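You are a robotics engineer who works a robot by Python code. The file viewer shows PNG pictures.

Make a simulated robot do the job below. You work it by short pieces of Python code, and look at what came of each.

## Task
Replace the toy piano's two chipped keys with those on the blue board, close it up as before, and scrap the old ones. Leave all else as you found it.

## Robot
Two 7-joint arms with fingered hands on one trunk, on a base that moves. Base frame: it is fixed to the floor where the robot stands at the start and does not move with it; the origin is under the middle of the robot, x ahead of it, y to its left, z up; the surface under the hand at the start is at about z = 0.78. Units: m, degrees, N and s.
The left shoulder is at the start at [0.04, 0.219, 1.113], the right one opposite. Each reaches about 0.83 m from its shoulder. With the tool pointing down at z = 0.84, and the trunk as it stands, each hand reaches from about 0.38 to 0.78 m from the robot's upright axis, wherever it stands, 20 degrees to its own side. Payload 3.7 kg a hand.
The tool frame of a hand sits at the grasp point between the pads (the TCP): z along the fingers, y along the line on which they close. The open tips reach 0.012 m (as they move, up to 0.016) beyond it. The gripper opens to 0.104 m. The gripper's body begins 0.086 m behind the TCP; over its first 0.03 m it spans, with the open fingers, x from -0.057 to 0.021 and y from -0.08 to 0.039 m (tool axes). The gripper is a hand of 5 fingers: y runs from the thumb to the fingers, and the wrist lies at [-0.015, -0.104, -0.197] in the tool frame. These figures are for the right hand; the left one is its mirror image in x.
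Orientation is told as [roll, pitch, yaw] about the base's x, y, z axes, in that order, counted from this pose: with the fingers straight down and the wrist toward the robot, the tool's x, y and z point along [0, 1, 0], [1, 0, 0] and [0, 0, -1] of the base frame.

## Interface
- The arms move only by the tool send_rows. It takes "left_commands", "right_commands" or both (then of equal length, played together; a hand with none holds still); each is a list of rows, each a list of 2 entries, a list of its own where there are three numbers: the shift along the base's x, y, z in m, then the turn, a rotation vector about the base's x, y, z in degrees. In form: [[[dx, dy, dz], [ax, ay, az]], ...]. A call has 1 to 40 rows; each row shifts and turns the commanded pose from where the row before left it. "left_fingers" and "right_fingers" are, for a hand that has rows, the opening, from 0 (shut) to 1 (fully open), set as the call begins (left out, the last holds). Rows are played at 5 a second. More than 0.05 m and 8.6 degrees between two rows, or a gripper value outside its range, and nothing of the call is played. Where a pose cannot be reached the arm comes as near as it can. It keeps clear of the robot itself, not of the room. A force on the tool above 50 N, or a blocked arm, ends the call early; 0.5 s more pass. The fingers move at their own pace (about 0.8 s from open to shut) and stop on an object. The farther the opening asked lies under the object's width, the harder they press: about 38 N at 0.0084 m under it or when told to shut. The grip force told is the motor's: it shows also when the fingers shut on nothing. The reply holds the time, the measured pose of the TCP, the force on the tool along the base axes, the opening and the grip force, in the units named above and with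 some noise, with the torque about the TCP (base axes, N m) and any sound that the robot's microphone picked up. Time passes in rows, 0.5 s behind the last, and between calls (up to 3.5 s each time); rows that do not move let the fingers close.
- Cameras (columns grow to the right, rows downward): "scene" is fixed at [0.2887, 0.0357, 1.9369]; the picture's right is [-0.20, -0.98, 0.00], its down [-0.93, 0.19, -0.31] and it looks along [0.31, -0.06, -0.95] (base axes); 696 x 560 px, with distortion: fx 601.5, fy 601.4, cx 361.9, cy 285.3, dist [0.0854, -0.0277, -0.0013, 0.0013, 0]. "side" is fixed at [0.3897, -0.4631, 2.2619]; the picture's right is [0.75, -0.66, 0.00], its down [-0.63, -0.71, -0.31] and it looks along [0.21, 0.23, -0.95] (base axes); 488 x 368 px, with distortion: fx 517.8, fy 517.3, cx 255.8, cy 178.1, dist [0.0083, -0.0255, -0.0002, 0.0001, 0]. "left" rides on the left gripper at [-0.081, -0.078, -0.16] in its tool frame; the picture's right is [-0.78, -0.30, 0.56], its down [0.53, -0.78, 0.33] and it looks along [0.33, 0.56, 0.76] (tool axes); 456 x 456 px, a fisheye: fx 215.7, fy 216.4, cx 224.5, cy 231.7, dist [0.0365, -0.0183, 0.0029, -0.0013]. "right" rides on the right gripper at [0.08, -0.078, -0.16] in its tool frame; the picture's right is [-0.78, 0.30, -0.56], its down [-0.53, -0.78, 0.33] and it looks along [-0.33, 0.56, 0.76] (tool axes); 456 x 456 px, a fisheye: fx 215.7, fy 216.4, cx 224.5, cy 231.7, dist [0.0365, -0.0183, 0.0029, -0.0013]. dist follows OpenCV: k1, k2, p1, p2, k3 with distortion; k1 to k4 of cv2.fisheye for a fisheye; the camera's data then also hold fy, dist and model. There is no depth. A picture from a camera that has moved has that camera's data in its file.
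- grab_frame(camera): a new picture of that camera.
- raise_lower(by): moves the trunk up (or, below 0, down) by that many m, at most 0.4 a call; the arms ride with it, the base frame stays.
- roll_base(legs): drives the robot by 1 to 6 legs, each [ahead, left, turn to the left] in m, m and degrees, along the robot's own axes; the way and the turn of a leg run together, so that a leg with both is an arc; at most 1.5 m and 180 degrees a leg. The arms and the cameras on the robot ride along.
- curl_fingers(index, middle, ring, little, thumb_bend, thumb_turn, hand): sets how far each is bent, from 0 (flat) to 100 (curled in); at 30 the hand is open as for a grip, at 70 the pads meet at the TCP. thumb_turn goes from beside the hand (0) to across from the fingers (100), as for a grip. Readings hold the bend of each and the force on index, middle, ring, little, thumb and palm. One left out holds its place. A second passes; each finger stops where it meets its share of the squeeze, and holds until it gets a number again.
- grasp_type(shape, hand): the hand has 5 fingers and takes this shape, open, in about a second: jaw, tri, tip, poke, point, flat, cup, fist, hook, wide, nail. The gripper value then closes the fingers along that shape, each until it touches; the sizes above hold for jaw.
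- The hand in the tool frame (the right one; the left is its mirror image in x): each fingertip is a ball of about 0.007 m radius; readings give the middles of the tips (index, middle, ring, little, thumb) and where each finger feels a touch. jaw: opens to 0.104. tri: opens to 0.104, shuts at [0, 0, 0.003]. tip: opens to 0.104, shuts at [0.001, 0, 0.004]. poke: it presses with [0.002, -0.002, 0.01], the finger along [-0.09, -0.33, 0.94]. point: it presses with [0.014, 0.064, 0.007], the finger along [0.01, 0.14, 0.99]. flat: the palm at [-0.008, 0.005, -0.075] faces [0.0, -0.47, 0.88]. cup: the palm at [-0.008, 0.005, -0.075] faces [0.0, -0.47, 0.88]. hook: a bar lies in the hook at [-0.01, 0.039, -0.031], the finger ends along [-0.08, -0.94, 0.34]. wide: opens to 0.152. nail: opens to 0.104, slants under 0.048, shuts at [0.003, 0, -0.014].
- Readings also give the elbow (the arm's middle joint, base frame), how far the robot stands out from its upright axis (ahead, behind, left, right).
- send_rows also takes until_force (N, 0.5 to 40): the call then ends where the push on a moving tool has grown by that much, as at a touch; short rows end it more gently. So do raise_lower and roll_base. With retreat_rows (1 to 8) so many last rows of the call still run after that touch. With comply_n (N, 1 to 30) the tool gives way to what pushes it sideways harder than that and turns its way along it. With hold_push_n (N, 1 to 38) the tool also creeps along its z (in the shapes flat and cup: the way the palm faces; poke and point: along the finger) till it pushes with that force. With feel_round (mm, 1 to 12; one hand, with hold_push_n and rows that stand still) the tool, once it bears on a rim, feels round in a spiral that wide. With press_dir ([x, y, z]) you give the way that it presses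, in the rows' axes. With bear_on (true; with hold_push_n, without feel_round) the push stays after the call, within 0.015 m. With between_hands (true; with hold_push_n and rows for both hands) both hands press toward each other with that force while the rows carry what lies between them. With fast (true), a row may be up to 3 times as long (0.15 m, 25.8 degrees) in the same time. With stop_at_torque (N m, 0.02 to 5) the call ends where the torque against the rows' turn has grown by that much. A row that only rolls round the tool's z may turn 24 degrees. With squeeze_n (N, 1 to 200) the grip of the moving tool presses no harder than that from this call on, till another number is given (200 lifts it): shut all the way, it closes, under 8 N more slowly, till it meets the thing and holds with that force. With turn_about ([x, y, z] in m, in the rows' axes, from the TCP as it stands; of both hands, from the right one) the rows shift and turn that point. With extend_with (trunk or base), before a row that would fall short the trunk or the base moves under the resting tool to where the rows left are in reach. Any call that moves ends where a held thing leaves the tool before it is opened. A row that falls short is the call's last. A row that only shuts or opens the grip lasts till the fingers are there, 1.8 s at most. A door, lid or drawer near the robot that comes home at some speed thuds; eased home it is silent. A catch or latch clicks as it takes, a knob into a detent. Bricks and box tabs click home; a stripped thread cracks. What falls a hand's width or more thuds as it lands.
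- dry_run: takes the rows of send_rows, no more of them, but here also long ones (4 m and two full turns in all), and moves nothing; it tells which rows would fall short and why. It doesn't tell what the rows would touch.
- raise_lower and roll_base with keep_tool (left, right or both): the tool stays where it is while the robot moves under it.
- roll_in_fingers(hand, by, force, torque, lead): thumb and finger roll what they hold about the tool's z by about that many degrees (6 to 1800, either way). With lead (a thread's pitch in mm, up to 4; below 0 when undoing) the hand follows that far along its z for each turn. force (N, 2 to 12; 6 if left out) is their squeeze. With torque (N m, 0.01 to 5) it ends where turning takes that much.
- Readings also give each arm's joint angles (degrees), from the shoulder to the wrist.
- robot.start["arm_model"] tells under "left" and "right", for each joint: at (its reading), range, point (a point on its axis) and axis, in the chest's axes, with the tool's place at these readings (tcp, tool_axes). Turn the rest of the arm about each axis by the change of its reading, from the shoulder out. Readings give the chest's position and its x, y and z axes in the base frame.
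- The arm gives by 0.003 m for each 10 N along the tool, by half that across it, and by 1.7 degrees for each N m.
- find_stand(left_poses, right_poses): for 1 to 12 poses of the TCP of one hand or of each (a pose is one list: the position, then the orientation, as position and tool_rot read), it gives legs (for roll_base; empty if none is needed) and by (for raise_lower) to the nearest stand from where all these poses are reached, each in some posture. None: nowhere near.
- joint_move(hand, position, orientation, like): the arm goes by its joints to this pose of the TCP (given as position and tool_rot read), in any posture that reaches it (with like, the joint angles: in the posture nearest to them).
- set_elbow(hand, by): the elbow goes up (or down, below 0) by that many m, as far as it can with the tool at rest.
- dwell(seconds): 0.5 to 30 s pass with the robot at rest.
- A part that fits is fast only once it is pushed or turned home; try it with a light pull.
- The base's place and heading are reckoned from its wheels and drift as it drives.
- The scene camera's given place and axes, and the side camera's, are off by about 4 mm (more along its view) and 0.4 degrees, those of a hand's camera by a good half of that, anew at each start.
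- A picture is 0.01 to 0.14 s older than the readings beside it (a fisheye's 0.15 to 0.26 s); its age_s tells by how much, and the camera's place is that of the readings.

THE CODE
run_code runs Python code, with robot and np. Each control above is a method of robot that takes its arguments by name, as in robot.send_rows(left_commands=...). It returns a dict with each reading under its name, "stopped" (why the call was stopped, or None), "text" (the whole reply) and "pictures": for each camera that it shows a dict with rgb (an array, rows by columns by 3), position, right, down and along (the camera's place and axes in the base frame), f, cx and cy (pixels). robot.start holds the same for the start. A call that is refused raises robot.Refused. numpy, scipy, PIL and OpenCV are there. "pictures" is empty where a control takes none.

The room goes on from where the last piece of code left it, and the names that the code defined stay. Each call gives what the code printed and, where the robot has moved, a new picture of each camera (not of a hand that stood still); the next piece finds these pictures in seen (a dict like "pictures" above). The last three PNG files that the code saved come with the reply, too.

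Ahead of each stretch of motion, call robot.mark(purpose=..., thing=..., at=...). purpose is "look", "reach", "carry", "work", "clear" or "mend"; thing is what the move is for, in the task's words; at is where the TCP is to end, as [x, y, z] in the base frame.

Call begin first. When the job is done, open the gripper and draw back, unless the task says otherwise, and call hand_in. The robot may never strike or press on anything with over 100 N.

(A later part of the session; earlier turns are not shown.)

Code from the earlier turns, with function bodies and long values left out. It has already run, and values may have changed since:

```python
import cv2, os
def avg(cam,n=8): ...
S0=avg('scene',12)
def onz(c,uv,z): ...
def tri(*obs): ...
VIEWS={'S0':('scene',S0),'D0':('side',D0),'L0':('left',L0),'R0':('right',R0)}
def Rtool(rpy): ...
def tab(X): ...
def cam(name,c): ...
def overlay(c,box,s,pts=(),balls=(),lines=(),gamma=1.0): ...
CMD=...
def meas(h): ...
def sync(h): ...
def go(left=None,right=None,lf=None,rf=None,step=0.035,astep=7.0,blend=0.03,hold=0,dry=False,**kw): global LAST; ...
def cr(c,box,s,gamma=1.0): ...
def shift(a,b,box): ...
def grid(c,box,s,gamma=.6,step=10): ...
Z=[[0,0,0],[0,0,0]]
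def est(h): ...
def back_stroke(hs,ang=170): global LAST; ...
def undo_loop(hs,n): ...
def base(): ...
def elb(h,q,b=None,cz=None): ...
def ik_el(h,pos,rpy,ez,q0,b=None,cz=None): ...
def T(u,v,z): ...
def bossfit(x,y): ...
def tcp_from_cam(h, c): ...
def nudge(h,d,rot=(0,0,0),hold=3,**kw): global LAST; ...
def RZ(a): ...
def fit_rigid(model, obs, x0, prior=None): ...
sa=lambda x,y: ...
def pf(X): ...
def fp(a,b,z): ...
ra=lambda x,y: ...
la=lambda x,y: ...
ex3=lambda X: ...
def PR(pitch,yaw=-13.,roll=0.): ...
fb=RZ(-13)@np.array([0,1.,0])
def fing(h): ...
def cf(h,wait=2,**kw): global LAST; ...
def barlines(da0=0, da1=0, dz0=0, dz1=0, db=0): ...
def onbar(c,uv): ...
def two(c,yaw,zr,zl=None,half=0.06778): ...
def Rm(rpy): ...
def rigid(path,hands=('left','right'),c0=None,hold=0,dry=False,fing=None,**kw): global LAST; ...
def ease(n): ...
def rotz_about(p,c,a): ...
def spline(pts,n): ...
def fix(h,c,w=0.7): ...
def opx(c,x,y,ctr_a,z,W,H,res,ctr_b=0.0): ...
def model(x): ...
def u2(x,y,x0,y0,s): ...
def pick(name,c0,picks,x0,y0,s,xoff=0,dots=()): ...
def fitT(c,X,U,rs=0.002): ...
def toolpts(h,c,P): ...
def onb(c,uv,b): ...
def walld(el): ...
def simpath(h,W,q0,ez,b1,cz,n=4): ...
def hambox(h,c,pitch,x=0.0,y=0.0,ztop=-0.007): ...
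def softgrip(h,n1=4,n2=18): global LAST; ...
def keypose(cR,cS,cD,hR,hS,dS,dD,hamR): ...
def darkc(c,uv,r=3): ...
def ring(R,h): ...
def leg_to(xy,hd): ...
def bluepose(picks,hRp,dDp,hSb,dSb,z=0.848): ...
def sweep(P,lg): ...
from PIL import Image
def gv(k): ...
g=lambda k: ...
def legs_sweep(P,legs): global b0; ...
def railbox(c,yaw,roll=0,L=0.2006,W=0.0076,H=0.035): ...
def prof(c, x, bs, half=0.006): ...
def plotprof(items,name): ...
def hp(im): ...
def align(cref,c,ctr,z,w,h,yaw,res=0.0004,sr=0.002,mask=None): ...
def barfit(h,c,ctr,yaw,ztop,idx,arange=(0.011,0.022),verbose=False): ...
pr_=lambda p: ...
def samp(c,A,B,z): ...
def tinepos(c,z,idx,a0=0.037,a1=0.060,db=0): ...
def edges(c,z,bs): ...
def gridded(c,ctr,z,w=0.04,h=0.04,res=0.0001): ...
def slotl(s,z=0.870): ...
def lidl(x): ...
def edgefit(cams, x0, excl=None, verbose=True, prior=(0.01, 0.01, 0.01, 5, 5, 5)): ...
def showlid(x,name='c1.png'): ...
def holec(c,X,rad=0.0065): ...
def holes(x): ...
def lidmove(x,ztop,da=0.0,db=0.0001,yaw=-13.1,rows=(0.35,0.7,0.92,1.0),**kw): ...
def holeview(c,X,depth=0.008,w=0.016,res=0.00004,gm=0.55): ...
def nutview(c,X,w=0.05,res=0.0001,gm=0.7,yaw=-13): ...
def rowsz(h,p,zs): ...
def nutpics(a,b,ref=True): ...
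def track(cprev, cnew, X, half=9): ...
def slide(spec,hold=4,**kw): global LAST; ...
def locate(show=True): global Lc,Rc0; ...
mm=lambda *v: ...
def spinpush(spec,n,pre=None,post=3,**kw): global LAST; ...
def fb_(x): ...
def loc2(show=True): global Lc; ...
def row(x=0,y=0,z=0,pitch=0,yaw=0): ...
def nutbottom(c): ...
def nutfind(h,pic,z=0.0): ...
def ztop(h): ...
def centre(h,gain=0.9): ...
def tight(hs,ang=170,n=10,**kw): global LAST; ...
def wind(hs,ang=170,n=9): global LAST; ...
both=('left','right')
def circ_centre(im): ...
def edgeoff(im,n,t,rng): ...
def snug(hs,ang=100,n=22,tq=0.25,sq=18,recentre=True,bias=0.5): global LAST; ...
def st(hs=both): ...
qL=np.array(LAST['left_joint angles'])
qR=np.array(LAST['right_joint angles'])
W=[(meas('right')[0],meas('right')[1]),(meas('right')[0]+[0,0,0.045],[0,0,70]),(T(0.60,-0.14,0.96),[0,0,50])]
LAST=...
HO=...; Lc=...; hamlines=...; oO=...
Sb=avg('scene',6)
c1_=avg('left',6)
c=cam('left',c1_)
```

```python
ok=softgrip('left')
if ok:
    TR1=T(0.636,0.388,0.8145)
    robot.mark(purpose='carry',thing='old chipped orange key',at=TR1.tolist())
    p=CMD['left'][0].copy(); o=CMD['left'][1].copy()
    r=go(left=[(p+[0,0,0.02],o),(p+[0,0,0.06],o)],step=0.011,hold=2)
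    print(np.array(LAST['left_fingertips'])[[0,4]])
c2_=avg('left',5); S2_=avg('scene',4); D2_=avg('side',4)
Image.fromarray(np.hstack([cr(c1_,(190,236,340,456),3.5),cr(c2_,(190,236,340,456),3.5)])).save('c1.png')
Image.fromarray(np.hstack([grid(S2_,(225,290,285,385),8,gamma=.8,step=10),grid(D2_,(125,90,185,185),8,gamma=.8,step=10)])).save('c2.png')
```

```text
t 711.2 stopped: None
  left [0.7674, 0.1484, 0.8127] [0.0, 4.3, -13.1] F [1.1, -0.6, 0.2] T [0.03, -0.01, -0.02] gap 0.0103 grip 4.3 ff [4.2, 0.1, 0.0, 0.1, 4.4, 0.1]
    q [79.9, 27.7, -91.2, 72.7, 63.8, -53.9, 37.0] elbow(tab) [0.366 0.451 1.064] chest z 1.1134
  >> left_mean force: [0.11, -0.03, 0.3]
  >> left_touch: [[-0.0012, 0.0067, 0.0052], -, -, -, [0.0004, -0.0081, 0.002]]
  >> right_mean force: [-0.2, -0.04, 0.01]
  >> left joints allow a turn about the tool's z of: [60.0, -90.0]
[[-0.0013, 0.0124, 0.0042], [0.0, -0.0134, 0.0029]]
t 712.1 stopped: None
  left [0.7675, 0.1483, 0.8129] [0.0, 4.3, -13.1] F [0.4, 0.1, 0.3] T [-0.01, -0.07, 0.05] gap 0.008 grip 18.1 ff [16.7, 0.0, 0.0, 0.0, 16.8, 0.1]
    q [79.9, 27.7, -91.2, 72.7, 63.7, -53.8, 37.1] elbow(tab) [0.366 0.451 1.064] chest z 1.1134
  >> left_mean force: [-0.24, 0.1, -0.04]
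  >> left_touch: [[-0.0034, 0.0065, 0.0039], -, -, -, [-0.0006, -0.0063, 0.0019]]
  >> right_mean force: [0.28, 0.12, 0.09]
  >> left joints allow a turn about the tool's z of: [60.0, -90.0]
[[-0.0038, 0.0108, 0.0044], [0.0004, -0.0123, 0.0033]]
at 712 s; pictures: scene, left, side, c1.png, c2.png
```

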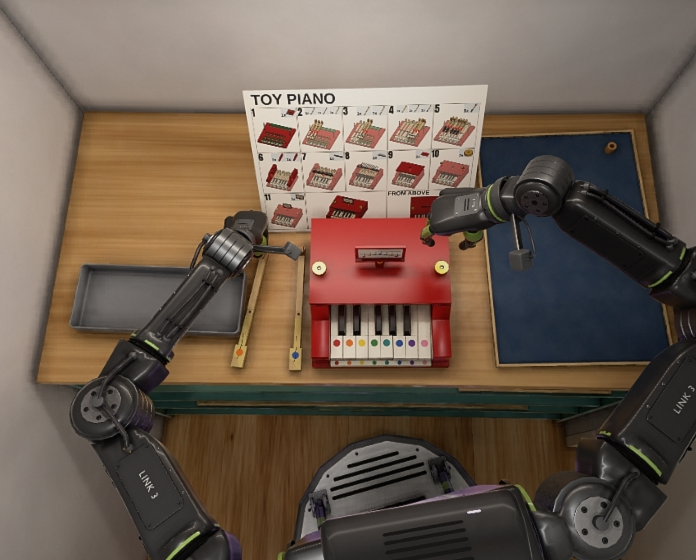

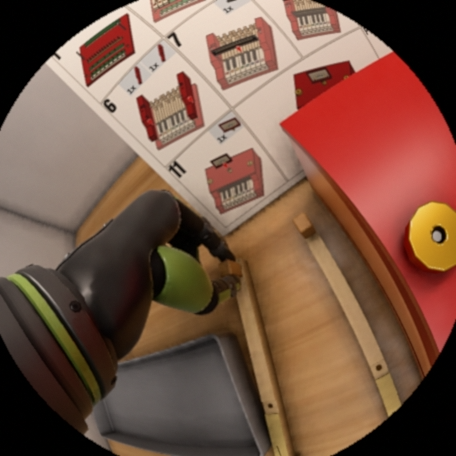

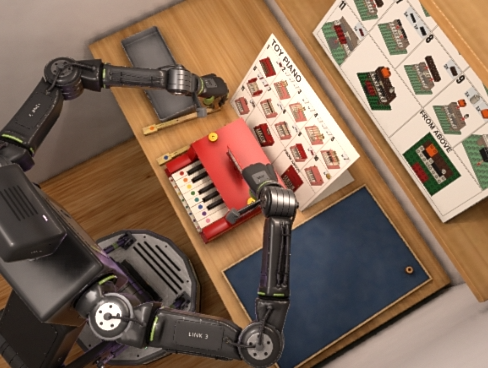

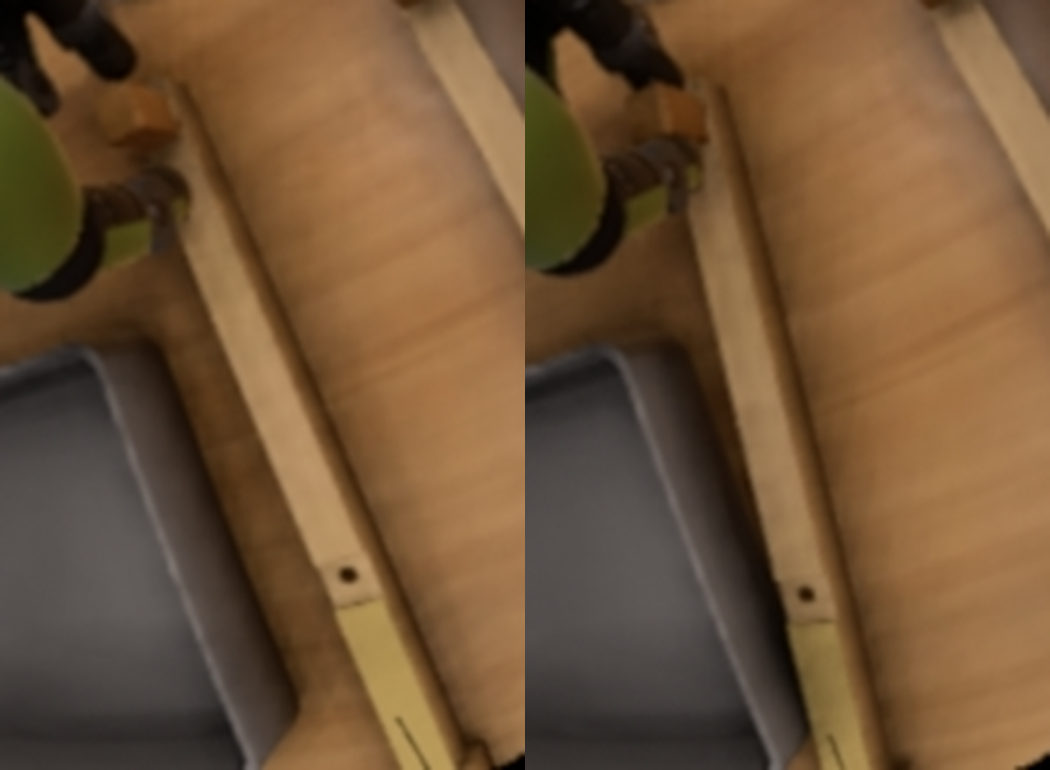

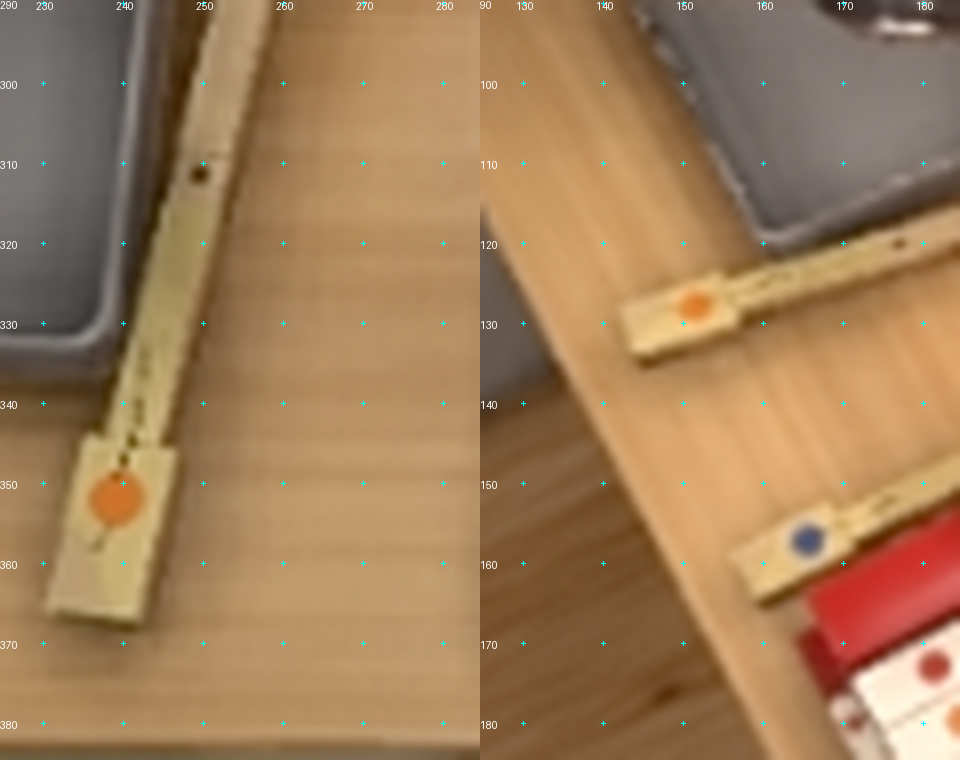

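```python
print('tray',shift(S0,S2_,(65,258,130,335)))
robot.mark(purpose='mend',thing='old chipped orange key',at=CMD['left'][0].tolist())
LAST=robot.send_rows(left_commands=[Z]*3,left_fingers=0,squeeze_n=10); st(['left'])
c2_=avg('left',5); S2_=avg('scene',4); c=cam('left',c2_)
Image.fromarray(np.hstack([overlay(c,(195,235,265,305),11,lines=hambox('left',c,4.4),gamma=0.6),grid(S2_,(225,290,285,386),8,gamma=.8,step=10)[:768].repeat(1,0)[np.r_[0:768,767,767]]])).save('c1.png')
```

```text
tray (0.99, array([ 0.008 , -0.0067], dtype=float32))
713.2 l p [0.7675, 0.1484, 0.8127] [0.0, 4.3, -13.1] F [0.11, -0.05, 0.15] T [0.05, -0.02, -0.01] gap 0.0083 ff 10.5 10.4 [-0.0012, 0.0106, 0.0041] [-0.0024, -0.0123, 0.0021]
STOP None
  >> left_touch: [[-0.0015, 0.0069, 0.0042], -, -, -, [-0.0023, -0.0068, 0.0033]]
at 713 s; pictures: scene, side, c1.png
```

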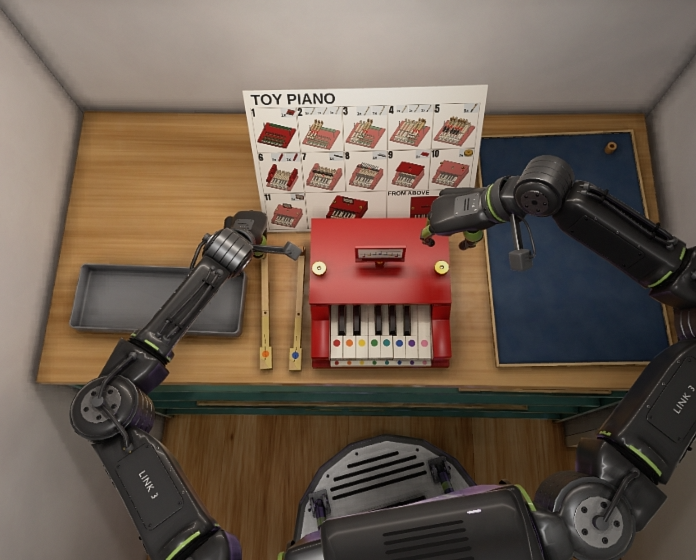

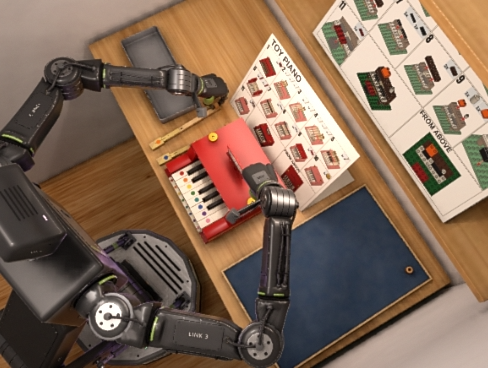

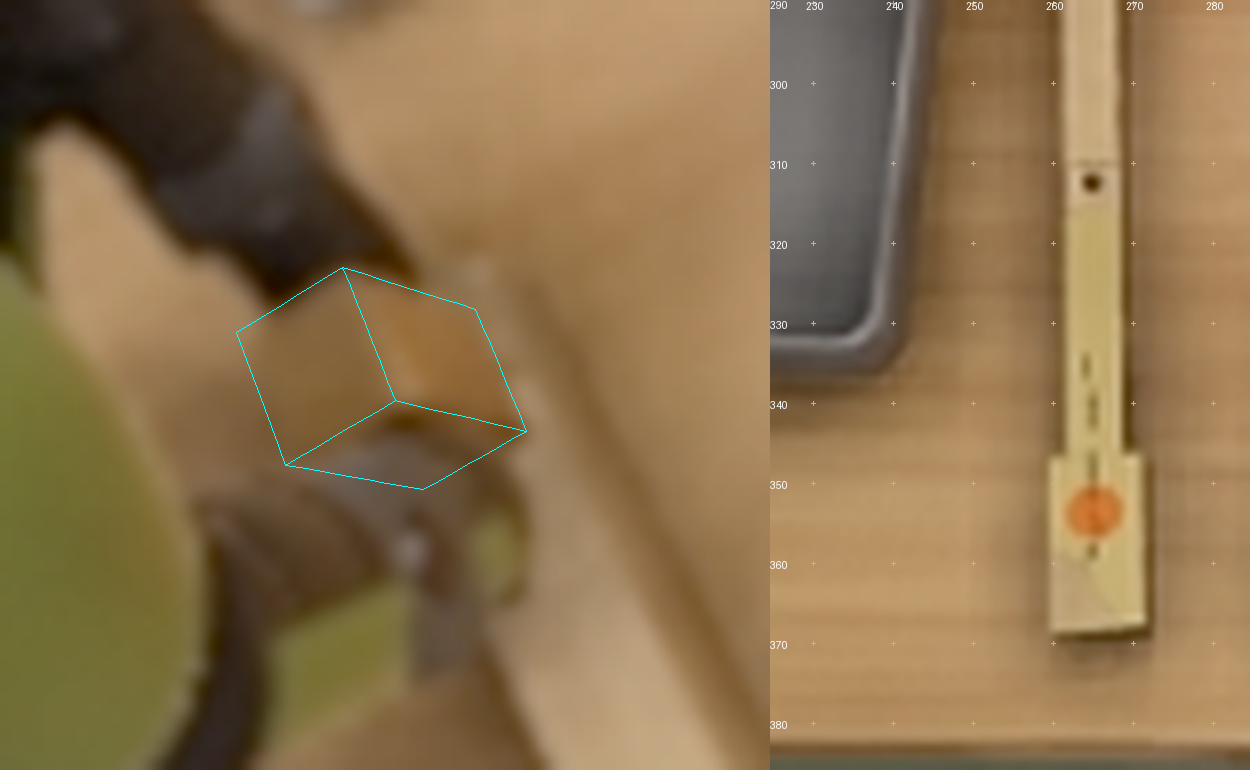

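```python
TR1=T(0.636,0.388,0.8145)
robot.mark(purpose='carry',thing='old chipped orange key',at=TR1.tolist())
p=CMD['left'][0].copy(); o=CMD['left'][1].copy()
r=go(left=[(p+[0,0,0.025],o)],step=0.008,hold=2,squeeze_n=12,lf=0); st(['left'])
def dotpx(c,col,box):
    x0,y0,x1,y1=box; f=c['rgb'][y0:y1,x0:x1].astype(np.float32); R,G,B=f[...,0],f[...,1],f[...,2]
    s=(R-G)/(R+G+10)+0.5*(G-B)/(G+B+10) if col=='o' else (B-R)/(B+R+10)
    s=cv2.GaussianBlur(s,(0,0),0.8); w=np.clip(s-(s.max()*0.5+np.median(s)*0.5),0,None)
    i0,j0=np.unravel_index(np.argmax(s),s.shape); jj,ii=np.meshgrid(np.arange(x1-x0),np.arange(y1-y0)); w=w*(np.hypot(ii-i0,jj-j0)<6)
    return np.array([(w*jj).sum()/w.sum()+x0,(w*ii).sum()/w.sum()+y0])
def headpos(col,bs,bd):
    S_=avg('scene',5); D_=avg('side',6); a=dotpx(S_,col,bs); b=dotpx(D_,col,bd); X,e=tri((cam('scene',S_),a),(cam('side',D_),b)); print('dot',np.round(a,1),np.round(b,1),np.round(tab(X),4),e); return X,S_,D_
X,S2_,D2_=headpos('o',(235,335,285,372),(135,115,165,150))
c2_=avg('left',4)
Image.fromarray(np.hstack([cr(c2_,(190,236,360,456),3.45)[:759],grid(S2_,(225,290,285,385),8,gamma=.8,step=10)[:759],grid(D2_,(125,90,185,185),8,gamma=.8,step=10)[:759]])).save('c1.png')
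```

```text
t 714.7 stopped: None
  left [0.7682, 0.1488, 0.8359] [0.0, 4.3, -13.1] F [-0.6, -0.3, -0.5] T [0.02, -0.06, 0.01] gap 0.0068 grip 12.1 ff [11.3, 0.1, 0.1, 0.0, 11.4, 0.0]
    q [81.9, 28.2, -89.9, 73.9, 65.2, -56.5, 36.4] elbow(tab) [0.364 0.457 1.071] chest z 1.1134
  >> left_mean force: [-0.04, 0.14, -0.44]
  >> left_touch: [[-0.001, 0.0072, 0.006], -, -, -, [-0.0011, -0.0076, 0.0027]]
  >> right_mean force: [0.06, 0.46, 0.14]
  >> left joints allow a turn about the tool's z of: [60.0, -90.0]
    left meas-cmd mm [0.9 0.5 0.1] [ 0.  -0.1 -0.4]
714.7 l p [0.7682, 0.1488, 0.8359] [0.0, 4.3, -13.1] F [-0.04, 0.14, -0.44] T [0.02, -0.06, 0.01] gap 0.0068 ff 11.3 11.4 [-0.0012, 0.0106, 0.0041] [-0.0007, -0.0123, 0.0032]
STOP None
  >> left_touch: [[-0.001, 0.0072, 0.006], -, -, -, [-0.0011, -0.0076, 0.0027]]
dot [260.4 350.5] [156.1 137. ] [0.5078 0.2984 0.8216] [array([-0., -0.]), array([-0.,  0.])]
at 715 s; pictures: scene, left, side, c1.png
```

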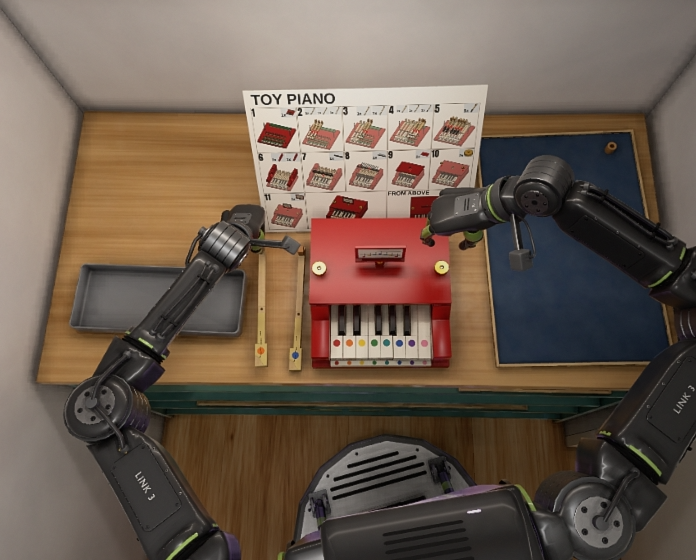

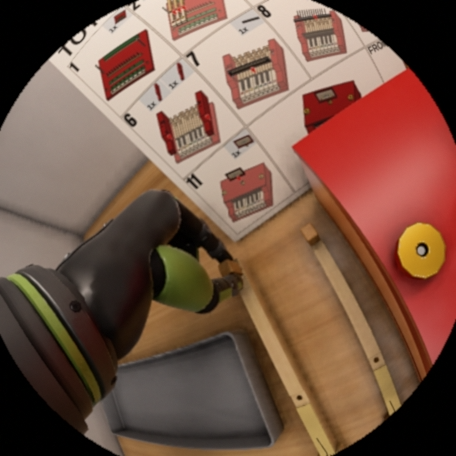

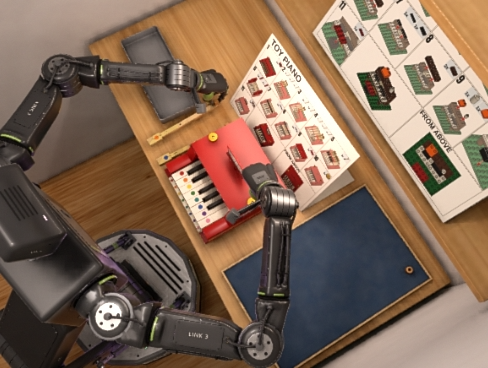

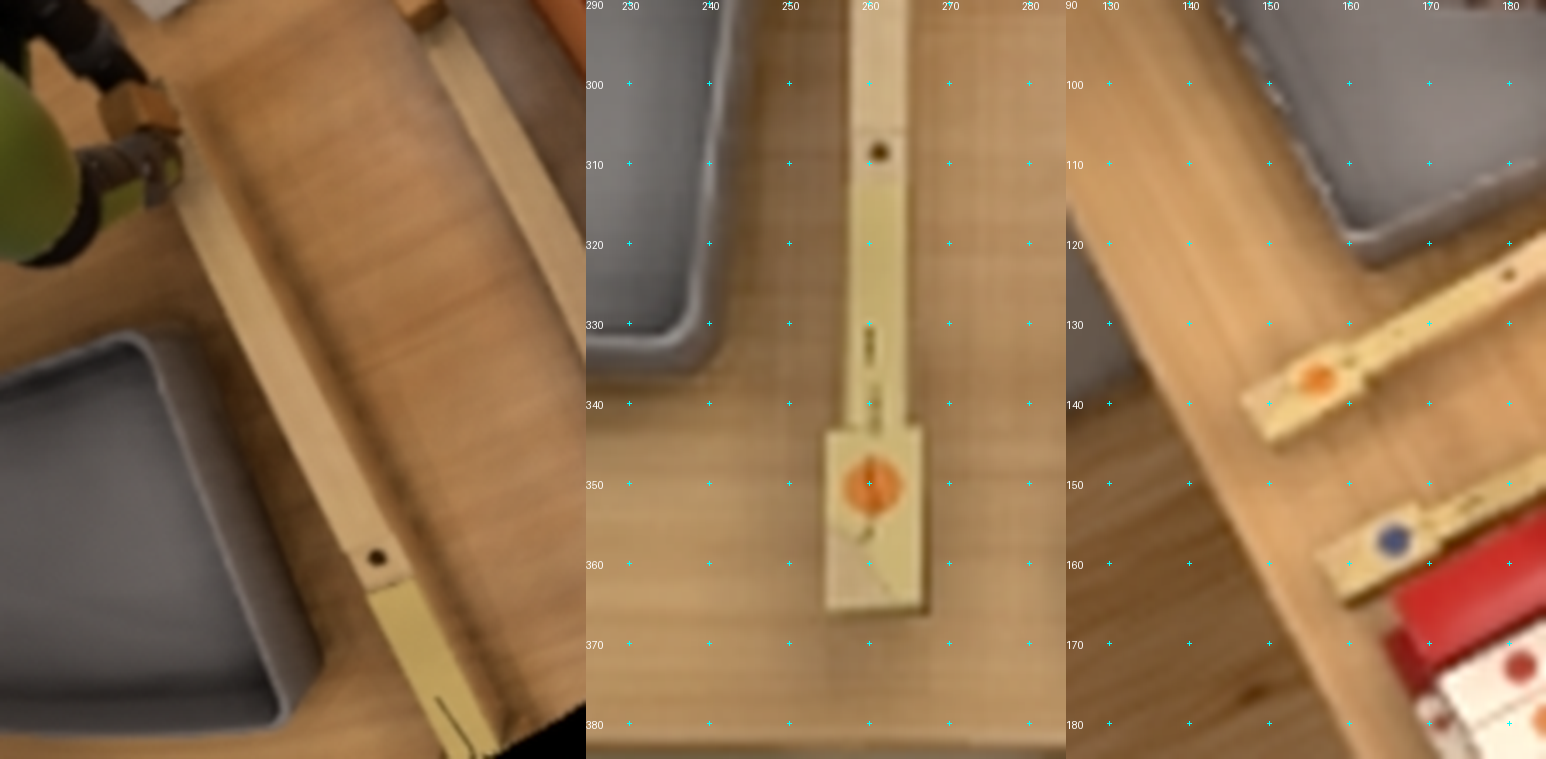

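```python
TR1=T(0.640,0.392,0.8138); oT=[0,4.4,-103]
robot.mark(purpose='carry',thing='old chipped orange key',at=TR1.tolist())
p=CMD['left'][0].copy(); o=CMD['left'][1].copy()
path=[(p+[0,0,0.028],o),(TR1+[0,0,0.052],oT),(TR1+[0,0,0.036],oT)]
go(left=path,dry=True,astep=6,step=0.014,blend=0.012)
r=go(left=path,astep=6,step=0.014,blend=0.012,hold=2); st(['left'])
c2_=avg('left',4); S2_=avg('scene',5); D2_=avg('side',5)
Image.fromarray(np.hstack([grid(S2_,(55,240,255,345),5,gamma=.8,step=20)[:525],grid(D2_,(110,15,215,120),5,gamma=.8,step=20)[:525]])).save('c1.png')
```

```text
19 rows every row is in reach
left fingertips at the last pose, as now bent (base frame): [[0.706, 0.236, 0.845], [0.718, 0.243, 0.908], [0.734, 0.241, 0.915], [0.746, 0.238, 0.92], [0.712, 0.258, 0.848]]
t 719.1 stopped: None
  left [0.7099, 0.2457, 0.8499] [-0.1, 4.3, -103.4] F [-0.1, -0.2, -0.1] T [-0.02, 0.04, -0.05] gap 0.0067 grip 12.4 ff [11.8, 0.1, 0.0, 0.1, 11.8, 0.1]
    q [78.8, 28.5, -75.0, 44.2, 108.9, -90.6, -92.0] elbow(tab) [0.361 0.455 1.064] chest z 1.1141
  >> left_mean force: [0.21, -0.17, -0.34]
  >> left_touch: [[-0.0013, 0.0072, 0.0051], -, -, -, [-0.0005, -0.0068, 0.003]]
  >> right_mean force: [0.35, 0.04, -0.53]
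  >> left joints allow a turn about the tool's z of: [20.0, -240.0]
    left meas-cmd mm [0.7 0.3 0.1] [-0.1 -0.1 -0.4]
719.1 l p [0.7099, 0.2457, 0.8499] [-0.1, 4.3, -103.4] F [0.21, -0.17, -0.34] T [-0.02, 0.04, -0.05] gap 0.0067 ff 11.8 11.8 [-0.0012, 0.0106, 0.0041] [-0.0002, -0.0125, 0.0032]
STOP None
  >> left_touch: [[-0.0013, 0.0072, 0.0051], -, -, -, [-0.0005, -0.0068, 0.003]]
at 719 s; pictures: scene, left, side, c1.png
```

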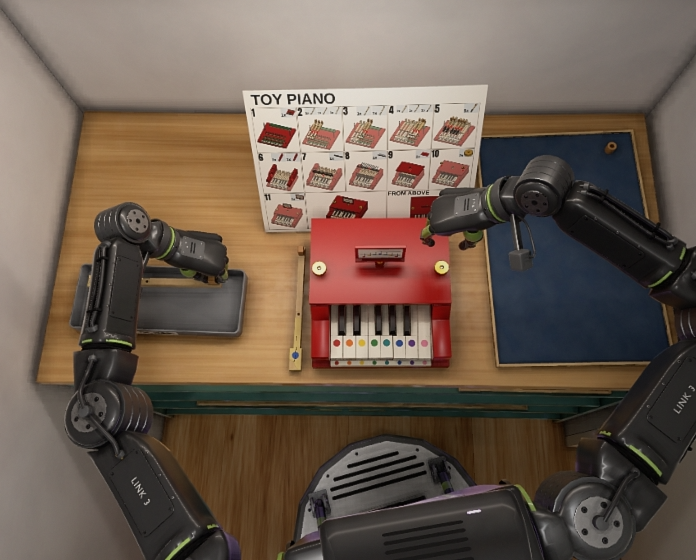

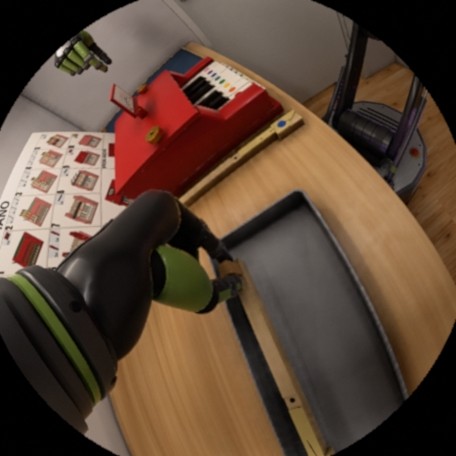

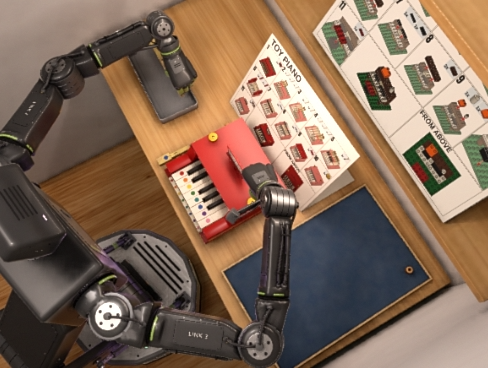

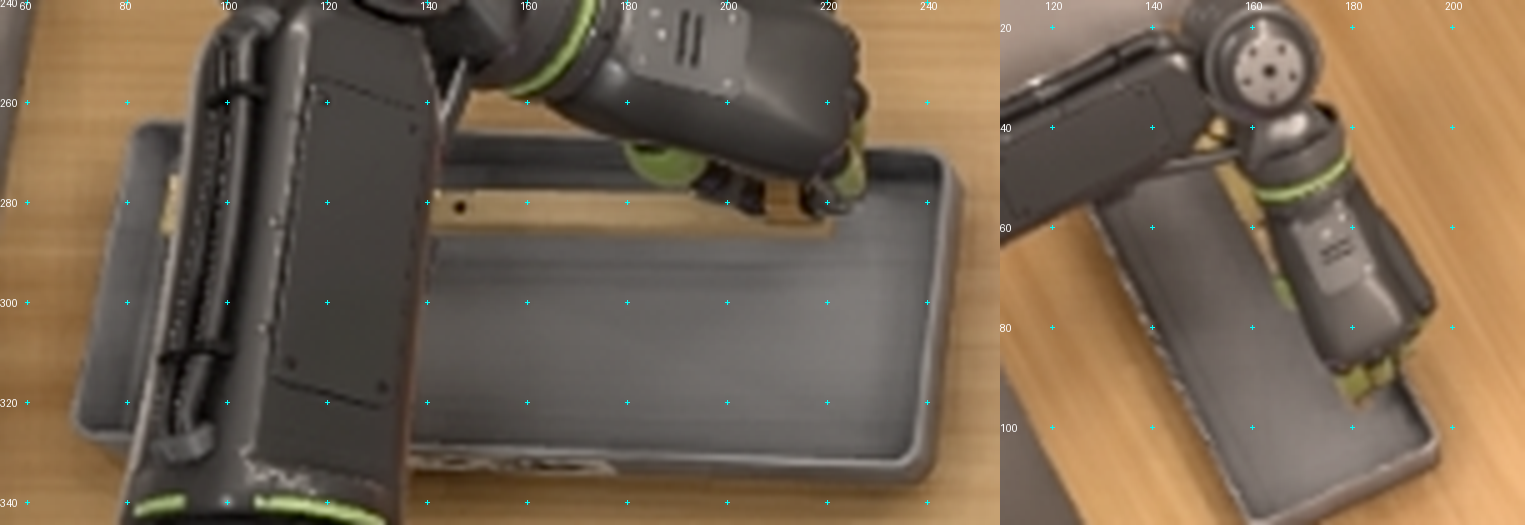

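```python
he=tab(onz(cam('scene',S2_),(87,280.5),0.832)); print('head end',he)
if he[1]<0.645 and 0.58<he[0]<0.65:
    r=go(left=[(TR1+[0,0,-0.0012],oT)],step=0.008,until_force=2.0,hold=2); st(['left'])
    print(tcp_from_cam('left',cam('left',avg('left',2))))
```

```text
head end [0.6368 0.633  0.832 ]
t 721.4 stopped: stopped in row 8 (left hand): the force on the tool changed by as much as was asked; the commanded pose now lies on the row's line, as far along as the tool got
  left [0.7101, 0.2467, 0.8154] [0.0, 4.3, -103.3] F [0.0, 0.6, -0.3] T [-0.01, -0.03, -0.03] gap 0.0068 grip 12.4 ff [12.2, 0.1, 0.1, 0.0, 12.1, 0.0]
    q [75.6, 27.0, -74.6, 41.3, 107.6, -88.5, -95.1] elbow(tab) [0.363 0.449 1.046] chest z 1.1141
  >> left_touch: [[-0.0003, 0.0068, 0.0048], -, -, -, [0.0003, -0.007, 0.0029]]
  >> left joints allow a turn about the tool's z of: [10.0, -240.0]
  >> stopped in row 8 (left hand): the force on the tool changed by as much as was asked; the commanded pose now lies on the row's line, as far along as the tool got
    left meas-cmd mm [0.9 1.3 0.2] [ 0.  -0.1 -0.3]
721.4 l p [0.7101, 0.2467, 0.8154] [0.0, 4.3, -103.3] F [0.0, 0.6, -0.3] T [-0.01, -0.03, -0.03] gap 0.0068 ff 12.2 12.1 [-0.0012, 0.0106, 0.0041] [-0.0002, -0.0125, 0.0032]
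STOP stopped in row 8 (left hand): the force on the tool changed by as much as was asked; the commanded pose now lies on the row's line, as far along as the tool got
  >> left_touch: [[-0.0003, 0.0068, 0.0048], -, -, -, [0.0003, -0.007, 0.0029]]
(array([0.7109, 0.247 , 0.8136]), array([  -0.2058,    4.4762, -103.3651]))
at 721 s; pictures: scene, left, side
```

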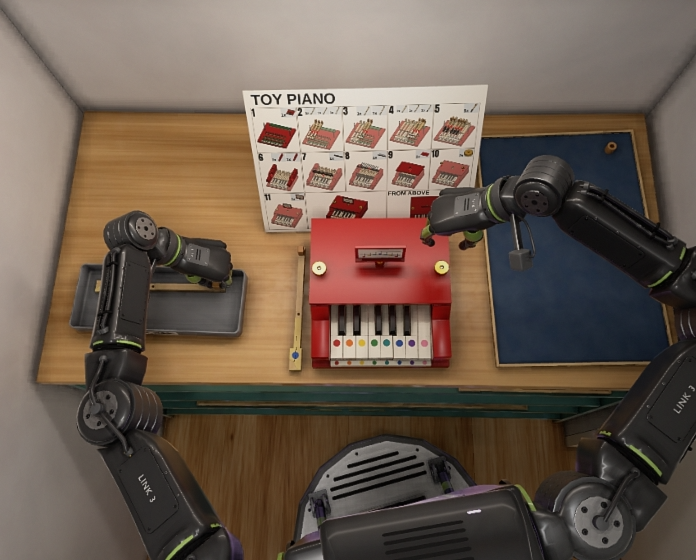

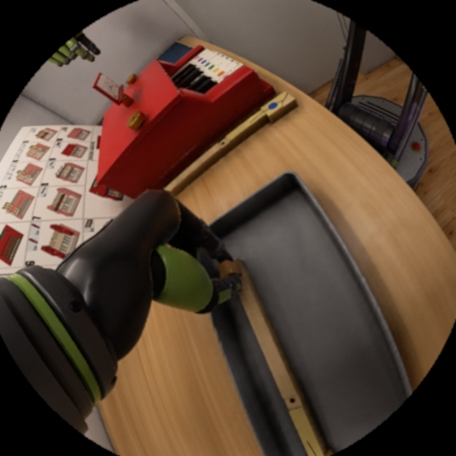

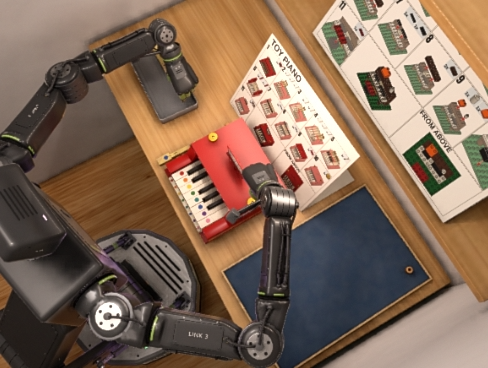

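```python
X,e=tri((cam('left',gv('L70')),(310.8,233.0)),(cam('scene',gv('S9')),(299.7,248.3))); print(np.round(tab(X),4),e, tab(onz(cam('left',gv('L70')),(310.8,233.0),0.8175)))
cS=cam('scene',gv('S9'))
print('lid edge',[np.round(tab(onz(cS,p,0.8775)),4) for p in((310.2,240),(309.3,270))],'stand',np.round(tab(onz(cS,(355,247),0.956)),3),np.round(tab(onz(cS,(355,260),0.915)),3))
HB=np.array([*X[:2],0.8105]); oB=[-7,4.4,-14]
R=Rtool(oB)
for n,q in {'cam':(-0.081,-0.078,-0.16),'side':(-0.024,-0.03,-0.066),'side2':(-0.024,0.03,-0.05)}.items(): print(n,np.round(tab(HB+R@np.array(q)),3))
p=CMD['left'][0].copy()
TR2=T(0.594,0.392,0.8138); oT2=[-7,4.4,-103]
go(left=[(p+[0,0,0.035],oT),(T(0.70,0.275,0.875),[-5,4.4,-30]),(HB+[0,0,0.03]+0.002*fb,oB),(HB,oB),(HB+[0,0,0.05],oB),(TR2+[0,0,0.052],oT2),(TR2,oT2)],dry=True,astep=8.5,step=0.045)
W=[(HB,oB),(HB+[0,0,0.05],oB),(TR2+[0,0,0.052],oT2),(TR2,oT2)]
simpath('left',W,np.array([79.9, 27.7, -91.2, 72.6, 63.8, -53.9, 37.0]),1.06,base(),1.114,n=2)
```

```text
[0.706  0.2321 0.8423] [array([0.1, 0.7]), array([ 0.2, -0.5])] [0.7148 0.232  0.8175]
lid edge [array([0.7079, 0.2091, 0.8775]), array([0.6482, 0.2083, 0.8775])] stand [0.664 0.122 0.956] [0.655 0.123 0.915]
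cam [0.639 0.173 0.985]
side [0.681 0.217 0.881]
side2 [0.739 0.213 0.861]
25 rows every row is in reach
left fingertips at the last pose, as now bent (base frame): [[0.661, 0.246, 0.81], [0.68, 0.251, 0.871], [0.696, 0.248, 0.876], [0.709, 0.246, 0.879], [0.667, 0.268, 0.812]]
   [0.706 0.232 0.836] [ -7.   4. -14.] 0.0 [ 79.  25. -87.  78.  64. -57.  45.] [0.376 0.438 1.06 ] wall 0.938
   [0.706 0.232 0.86 ] [ -7.   4. -14.] 0.0 [ 79.  25. -82.  79.  64. -62.  43.] [0.375 0.439 1.06 ] wall 0.939
   [0.65  0.312 0.863] [ -7.   4. -58.] 0.0 [ 77.  36. -77.  72. 100. -65. -28.] [0.334 0.483 1.06 ] wall 0.985
   [0.594 0.392 0.866] [  -7.    4. -103.] 0.0 [ 77.  34. -72.  55. 108. -96. -82.] [0.34  0.477 1.06 ] wall 0.979
   [0.594 0.392 0.84 ] [  -7.    4. -103.] 0.0 [ 78.  34. -79.  53. 112. -92. -85.] [0.341 0.477 1.06 ] wall 0.978
   [0.594 0.392 0.814] [  -7.    4. -103.] 0.0 [ 78.  34. -87.  52. 117. -87. -89.] [0.344 0.474 1.06 ] wall 0.975
at 721 s; pictures: scene, side
```

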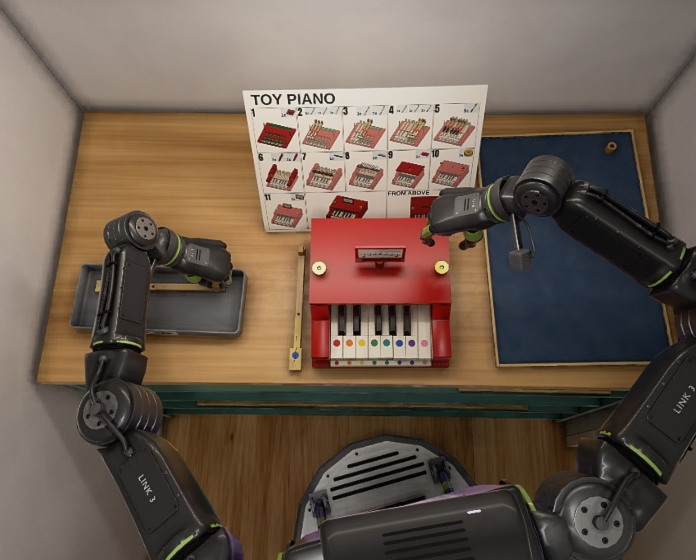

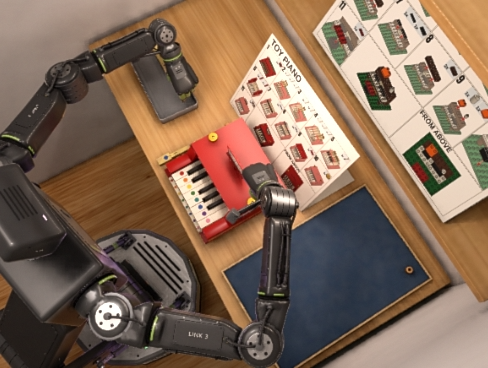

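```python
Xs=onz(cS,(299.7,248.3),0.8175); Xl=onz(cam('left',gv('L70')),(310.8,233.0),0.8175); print(tab(Xs),tab(Xl))
HB=(Xs+Xl)/2; HB[2]=0.8105; oB=[-8,4.4,-11.5]
robot.mark(purpose='clear',thing='old chipped orange key',at=(p+[0,0,0.02]).tolist())
LAST=robot.send_rows(left_commands=[Z,Z,mm(0,0,7),mm(0,0,13)],left_fingers=0.25); st(['left']); CMD['left'][0]=p+[0,0,0.02]
if LAST['stopped'] is None and LAST['left_finger_gap']>0.02:
    robot.mark(purpose='reach',thing='old chipped blue key',at=HB.tolist())
    go(left=[(p+[0,0,0.042],oT),(T(0.705,0.265,0.868),[-7,4.4,-24]),(HB+[0,0,0.028]+0.004*fb,oB)],step=0.025,astep=8.2,blend=0.02,hold=3)
    Lc=avg('left',5); VIEWS['L71']=('left',Lc); cL=cam('left',Lc); print(tcp_from_cam('left',cL),HB)
    Image.fromarray(overlay(cL,(200,235,280,310),11,lines=hamlines(HB,-12.9),gamma=0.7)).save('c1.png')
```

```text
[0.7146 0.2357 0.8175] [0.7148 0.232  0.8175]
723.4 l p [0.7097, 0.2456, 0.8339] [-0.1, 4.4, -103.3] F [0.7, 0.2, 0.2] T [0.01, -0.01, -0.02] gap 0.024 ff 0.1 0.1 [-0.0006, 0.0206, 0.004] [-0.0004, -0.0206, 0.0024]
STOP None
t 726.9 stopped: None
  left [0.7494, 0.0789, 0.8386] [-8.0, 4.4, -11.8] F [-0.4, -0.1, -0.1] T [0.01, -0.01, 0.02] gap 0.024 grip 0.0 ff [0.0, 0.1, 0.1, 0.1, 0.1, 0.0]
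    q [80.3, 24.4, -88.2, 76.6, 65.1, -56.1, 46.0] elbow(tab) [0.377 0.439 1.063] chest z 1.1138
  >> left_mean force: [0.19, -0.3, 0.22]
  >> right_mean force: [0.27, 0.04, 0.09]
  >> left joints allow a turn about the tool's z of: [70.0, -90.0]
    left meas-cmd mm [0.2 0.1 0.1] [ 0.   0.  -0.3]
(array([0.7499, 0.0797, 0.8383]), array([ -8.0234,   4.362 , -11.8771])) [0.7483 0.0749 0.8105]
at 727 s; pictures: scene, left, side, c1.png
```

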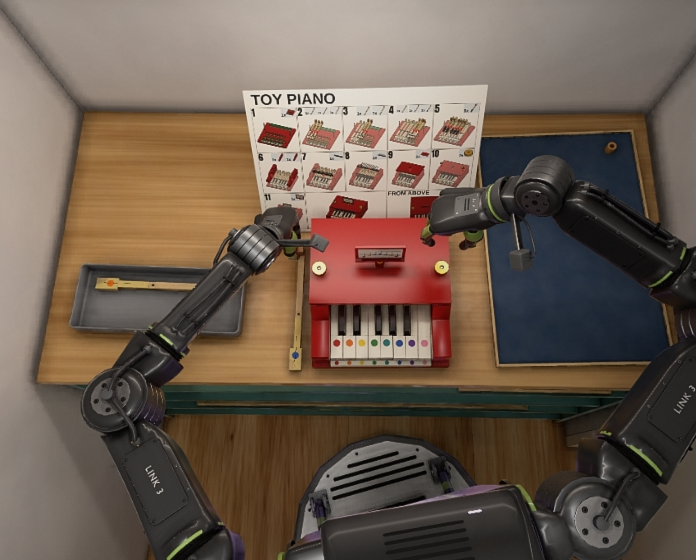

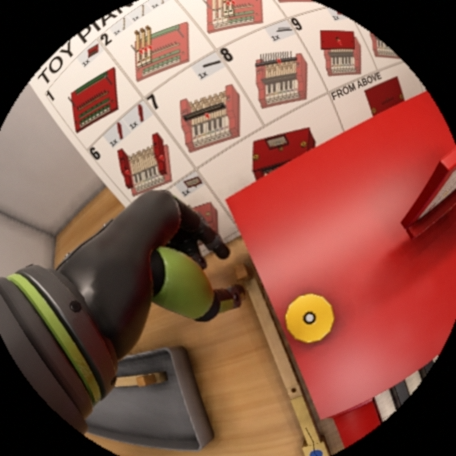

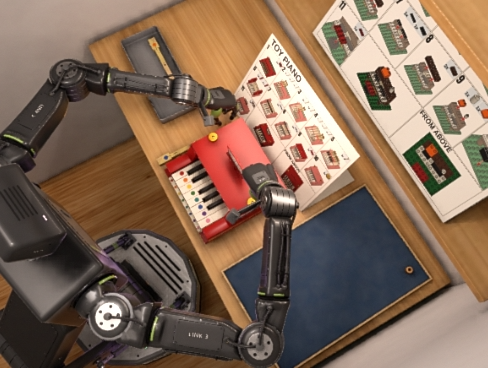

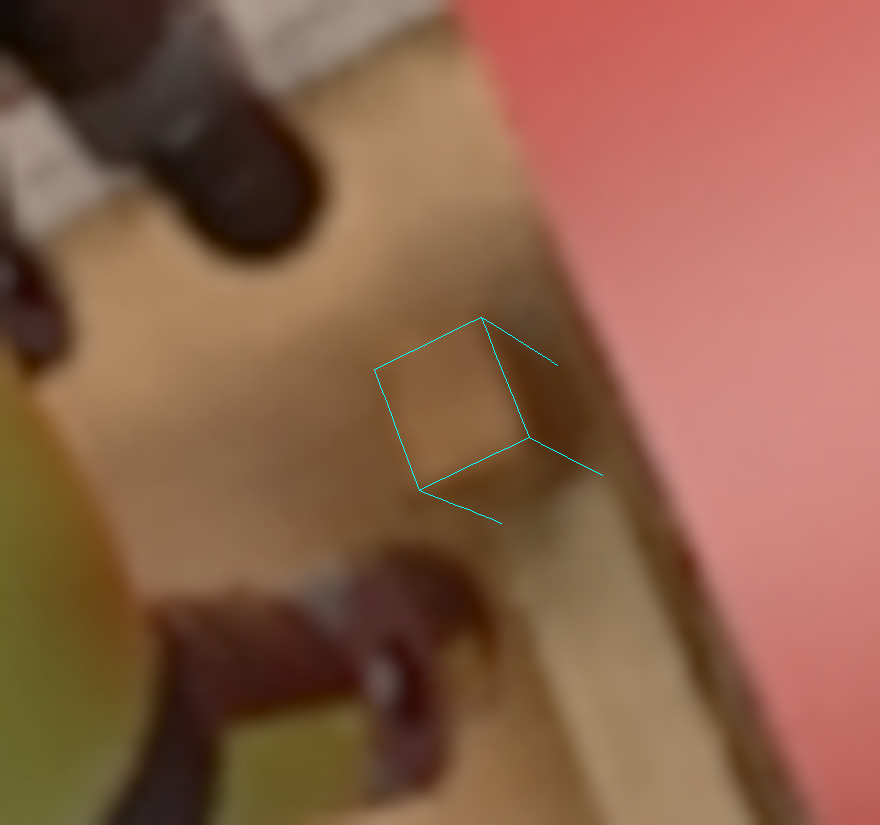

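```python
go(left=[(HB+[-0.0005,0.0001,0.0003]+0.0012*fb,oB)],step=0.008,hold=3,until_force=4)
c1_=avg('left',6); c=cam('left',c1_); print(tcp_from_cam('left',c))
pt,ot=tcp_from_cam('left',c)
Image.fromarray(np.hstack([overlay(c,(195,235,265,305),11,lines=hamlines(pt,-12.9),gamma=0.55),cr(gv('L37'),(195,235,265,305),11,0.65)])).save('c1.png')
```

```text
t 728.9 stopped: None
  left [0.7495, 0.0756, 0.8105] [-8.0, 4.4, -11.9] F [-0.1, -0.1, -0.8] T [-0.02, 0.01, -0.03] gap 0.024 grip 0.0 ff [0.0, 0.0, 0.0, 0.1, 0.0, 0.0]
    q [77.4, 23.5, -88.8, 75.2, 62.6, -53.7, 46.5] elbow(tab) [0.376 0.435 1.048] chest z 1.1138
  >> left_mean force: [0.06, -0.19, -0.29]
  >> right_mean force: [0.05, -0.11, -0.25]
  >> left joints allow a turn about the tool's z of: [70.0, -90.0]
    left meas-cmd mm [ 1.4 -0.6 -0.3] [ 0.   0.  -0.4]
(array([0.7478, 0.0764, 0.81  ]), array([ -8.0368,   4.3613, -11.8799]))
at 729 s; pictures: scene, left, side, c1.png
```

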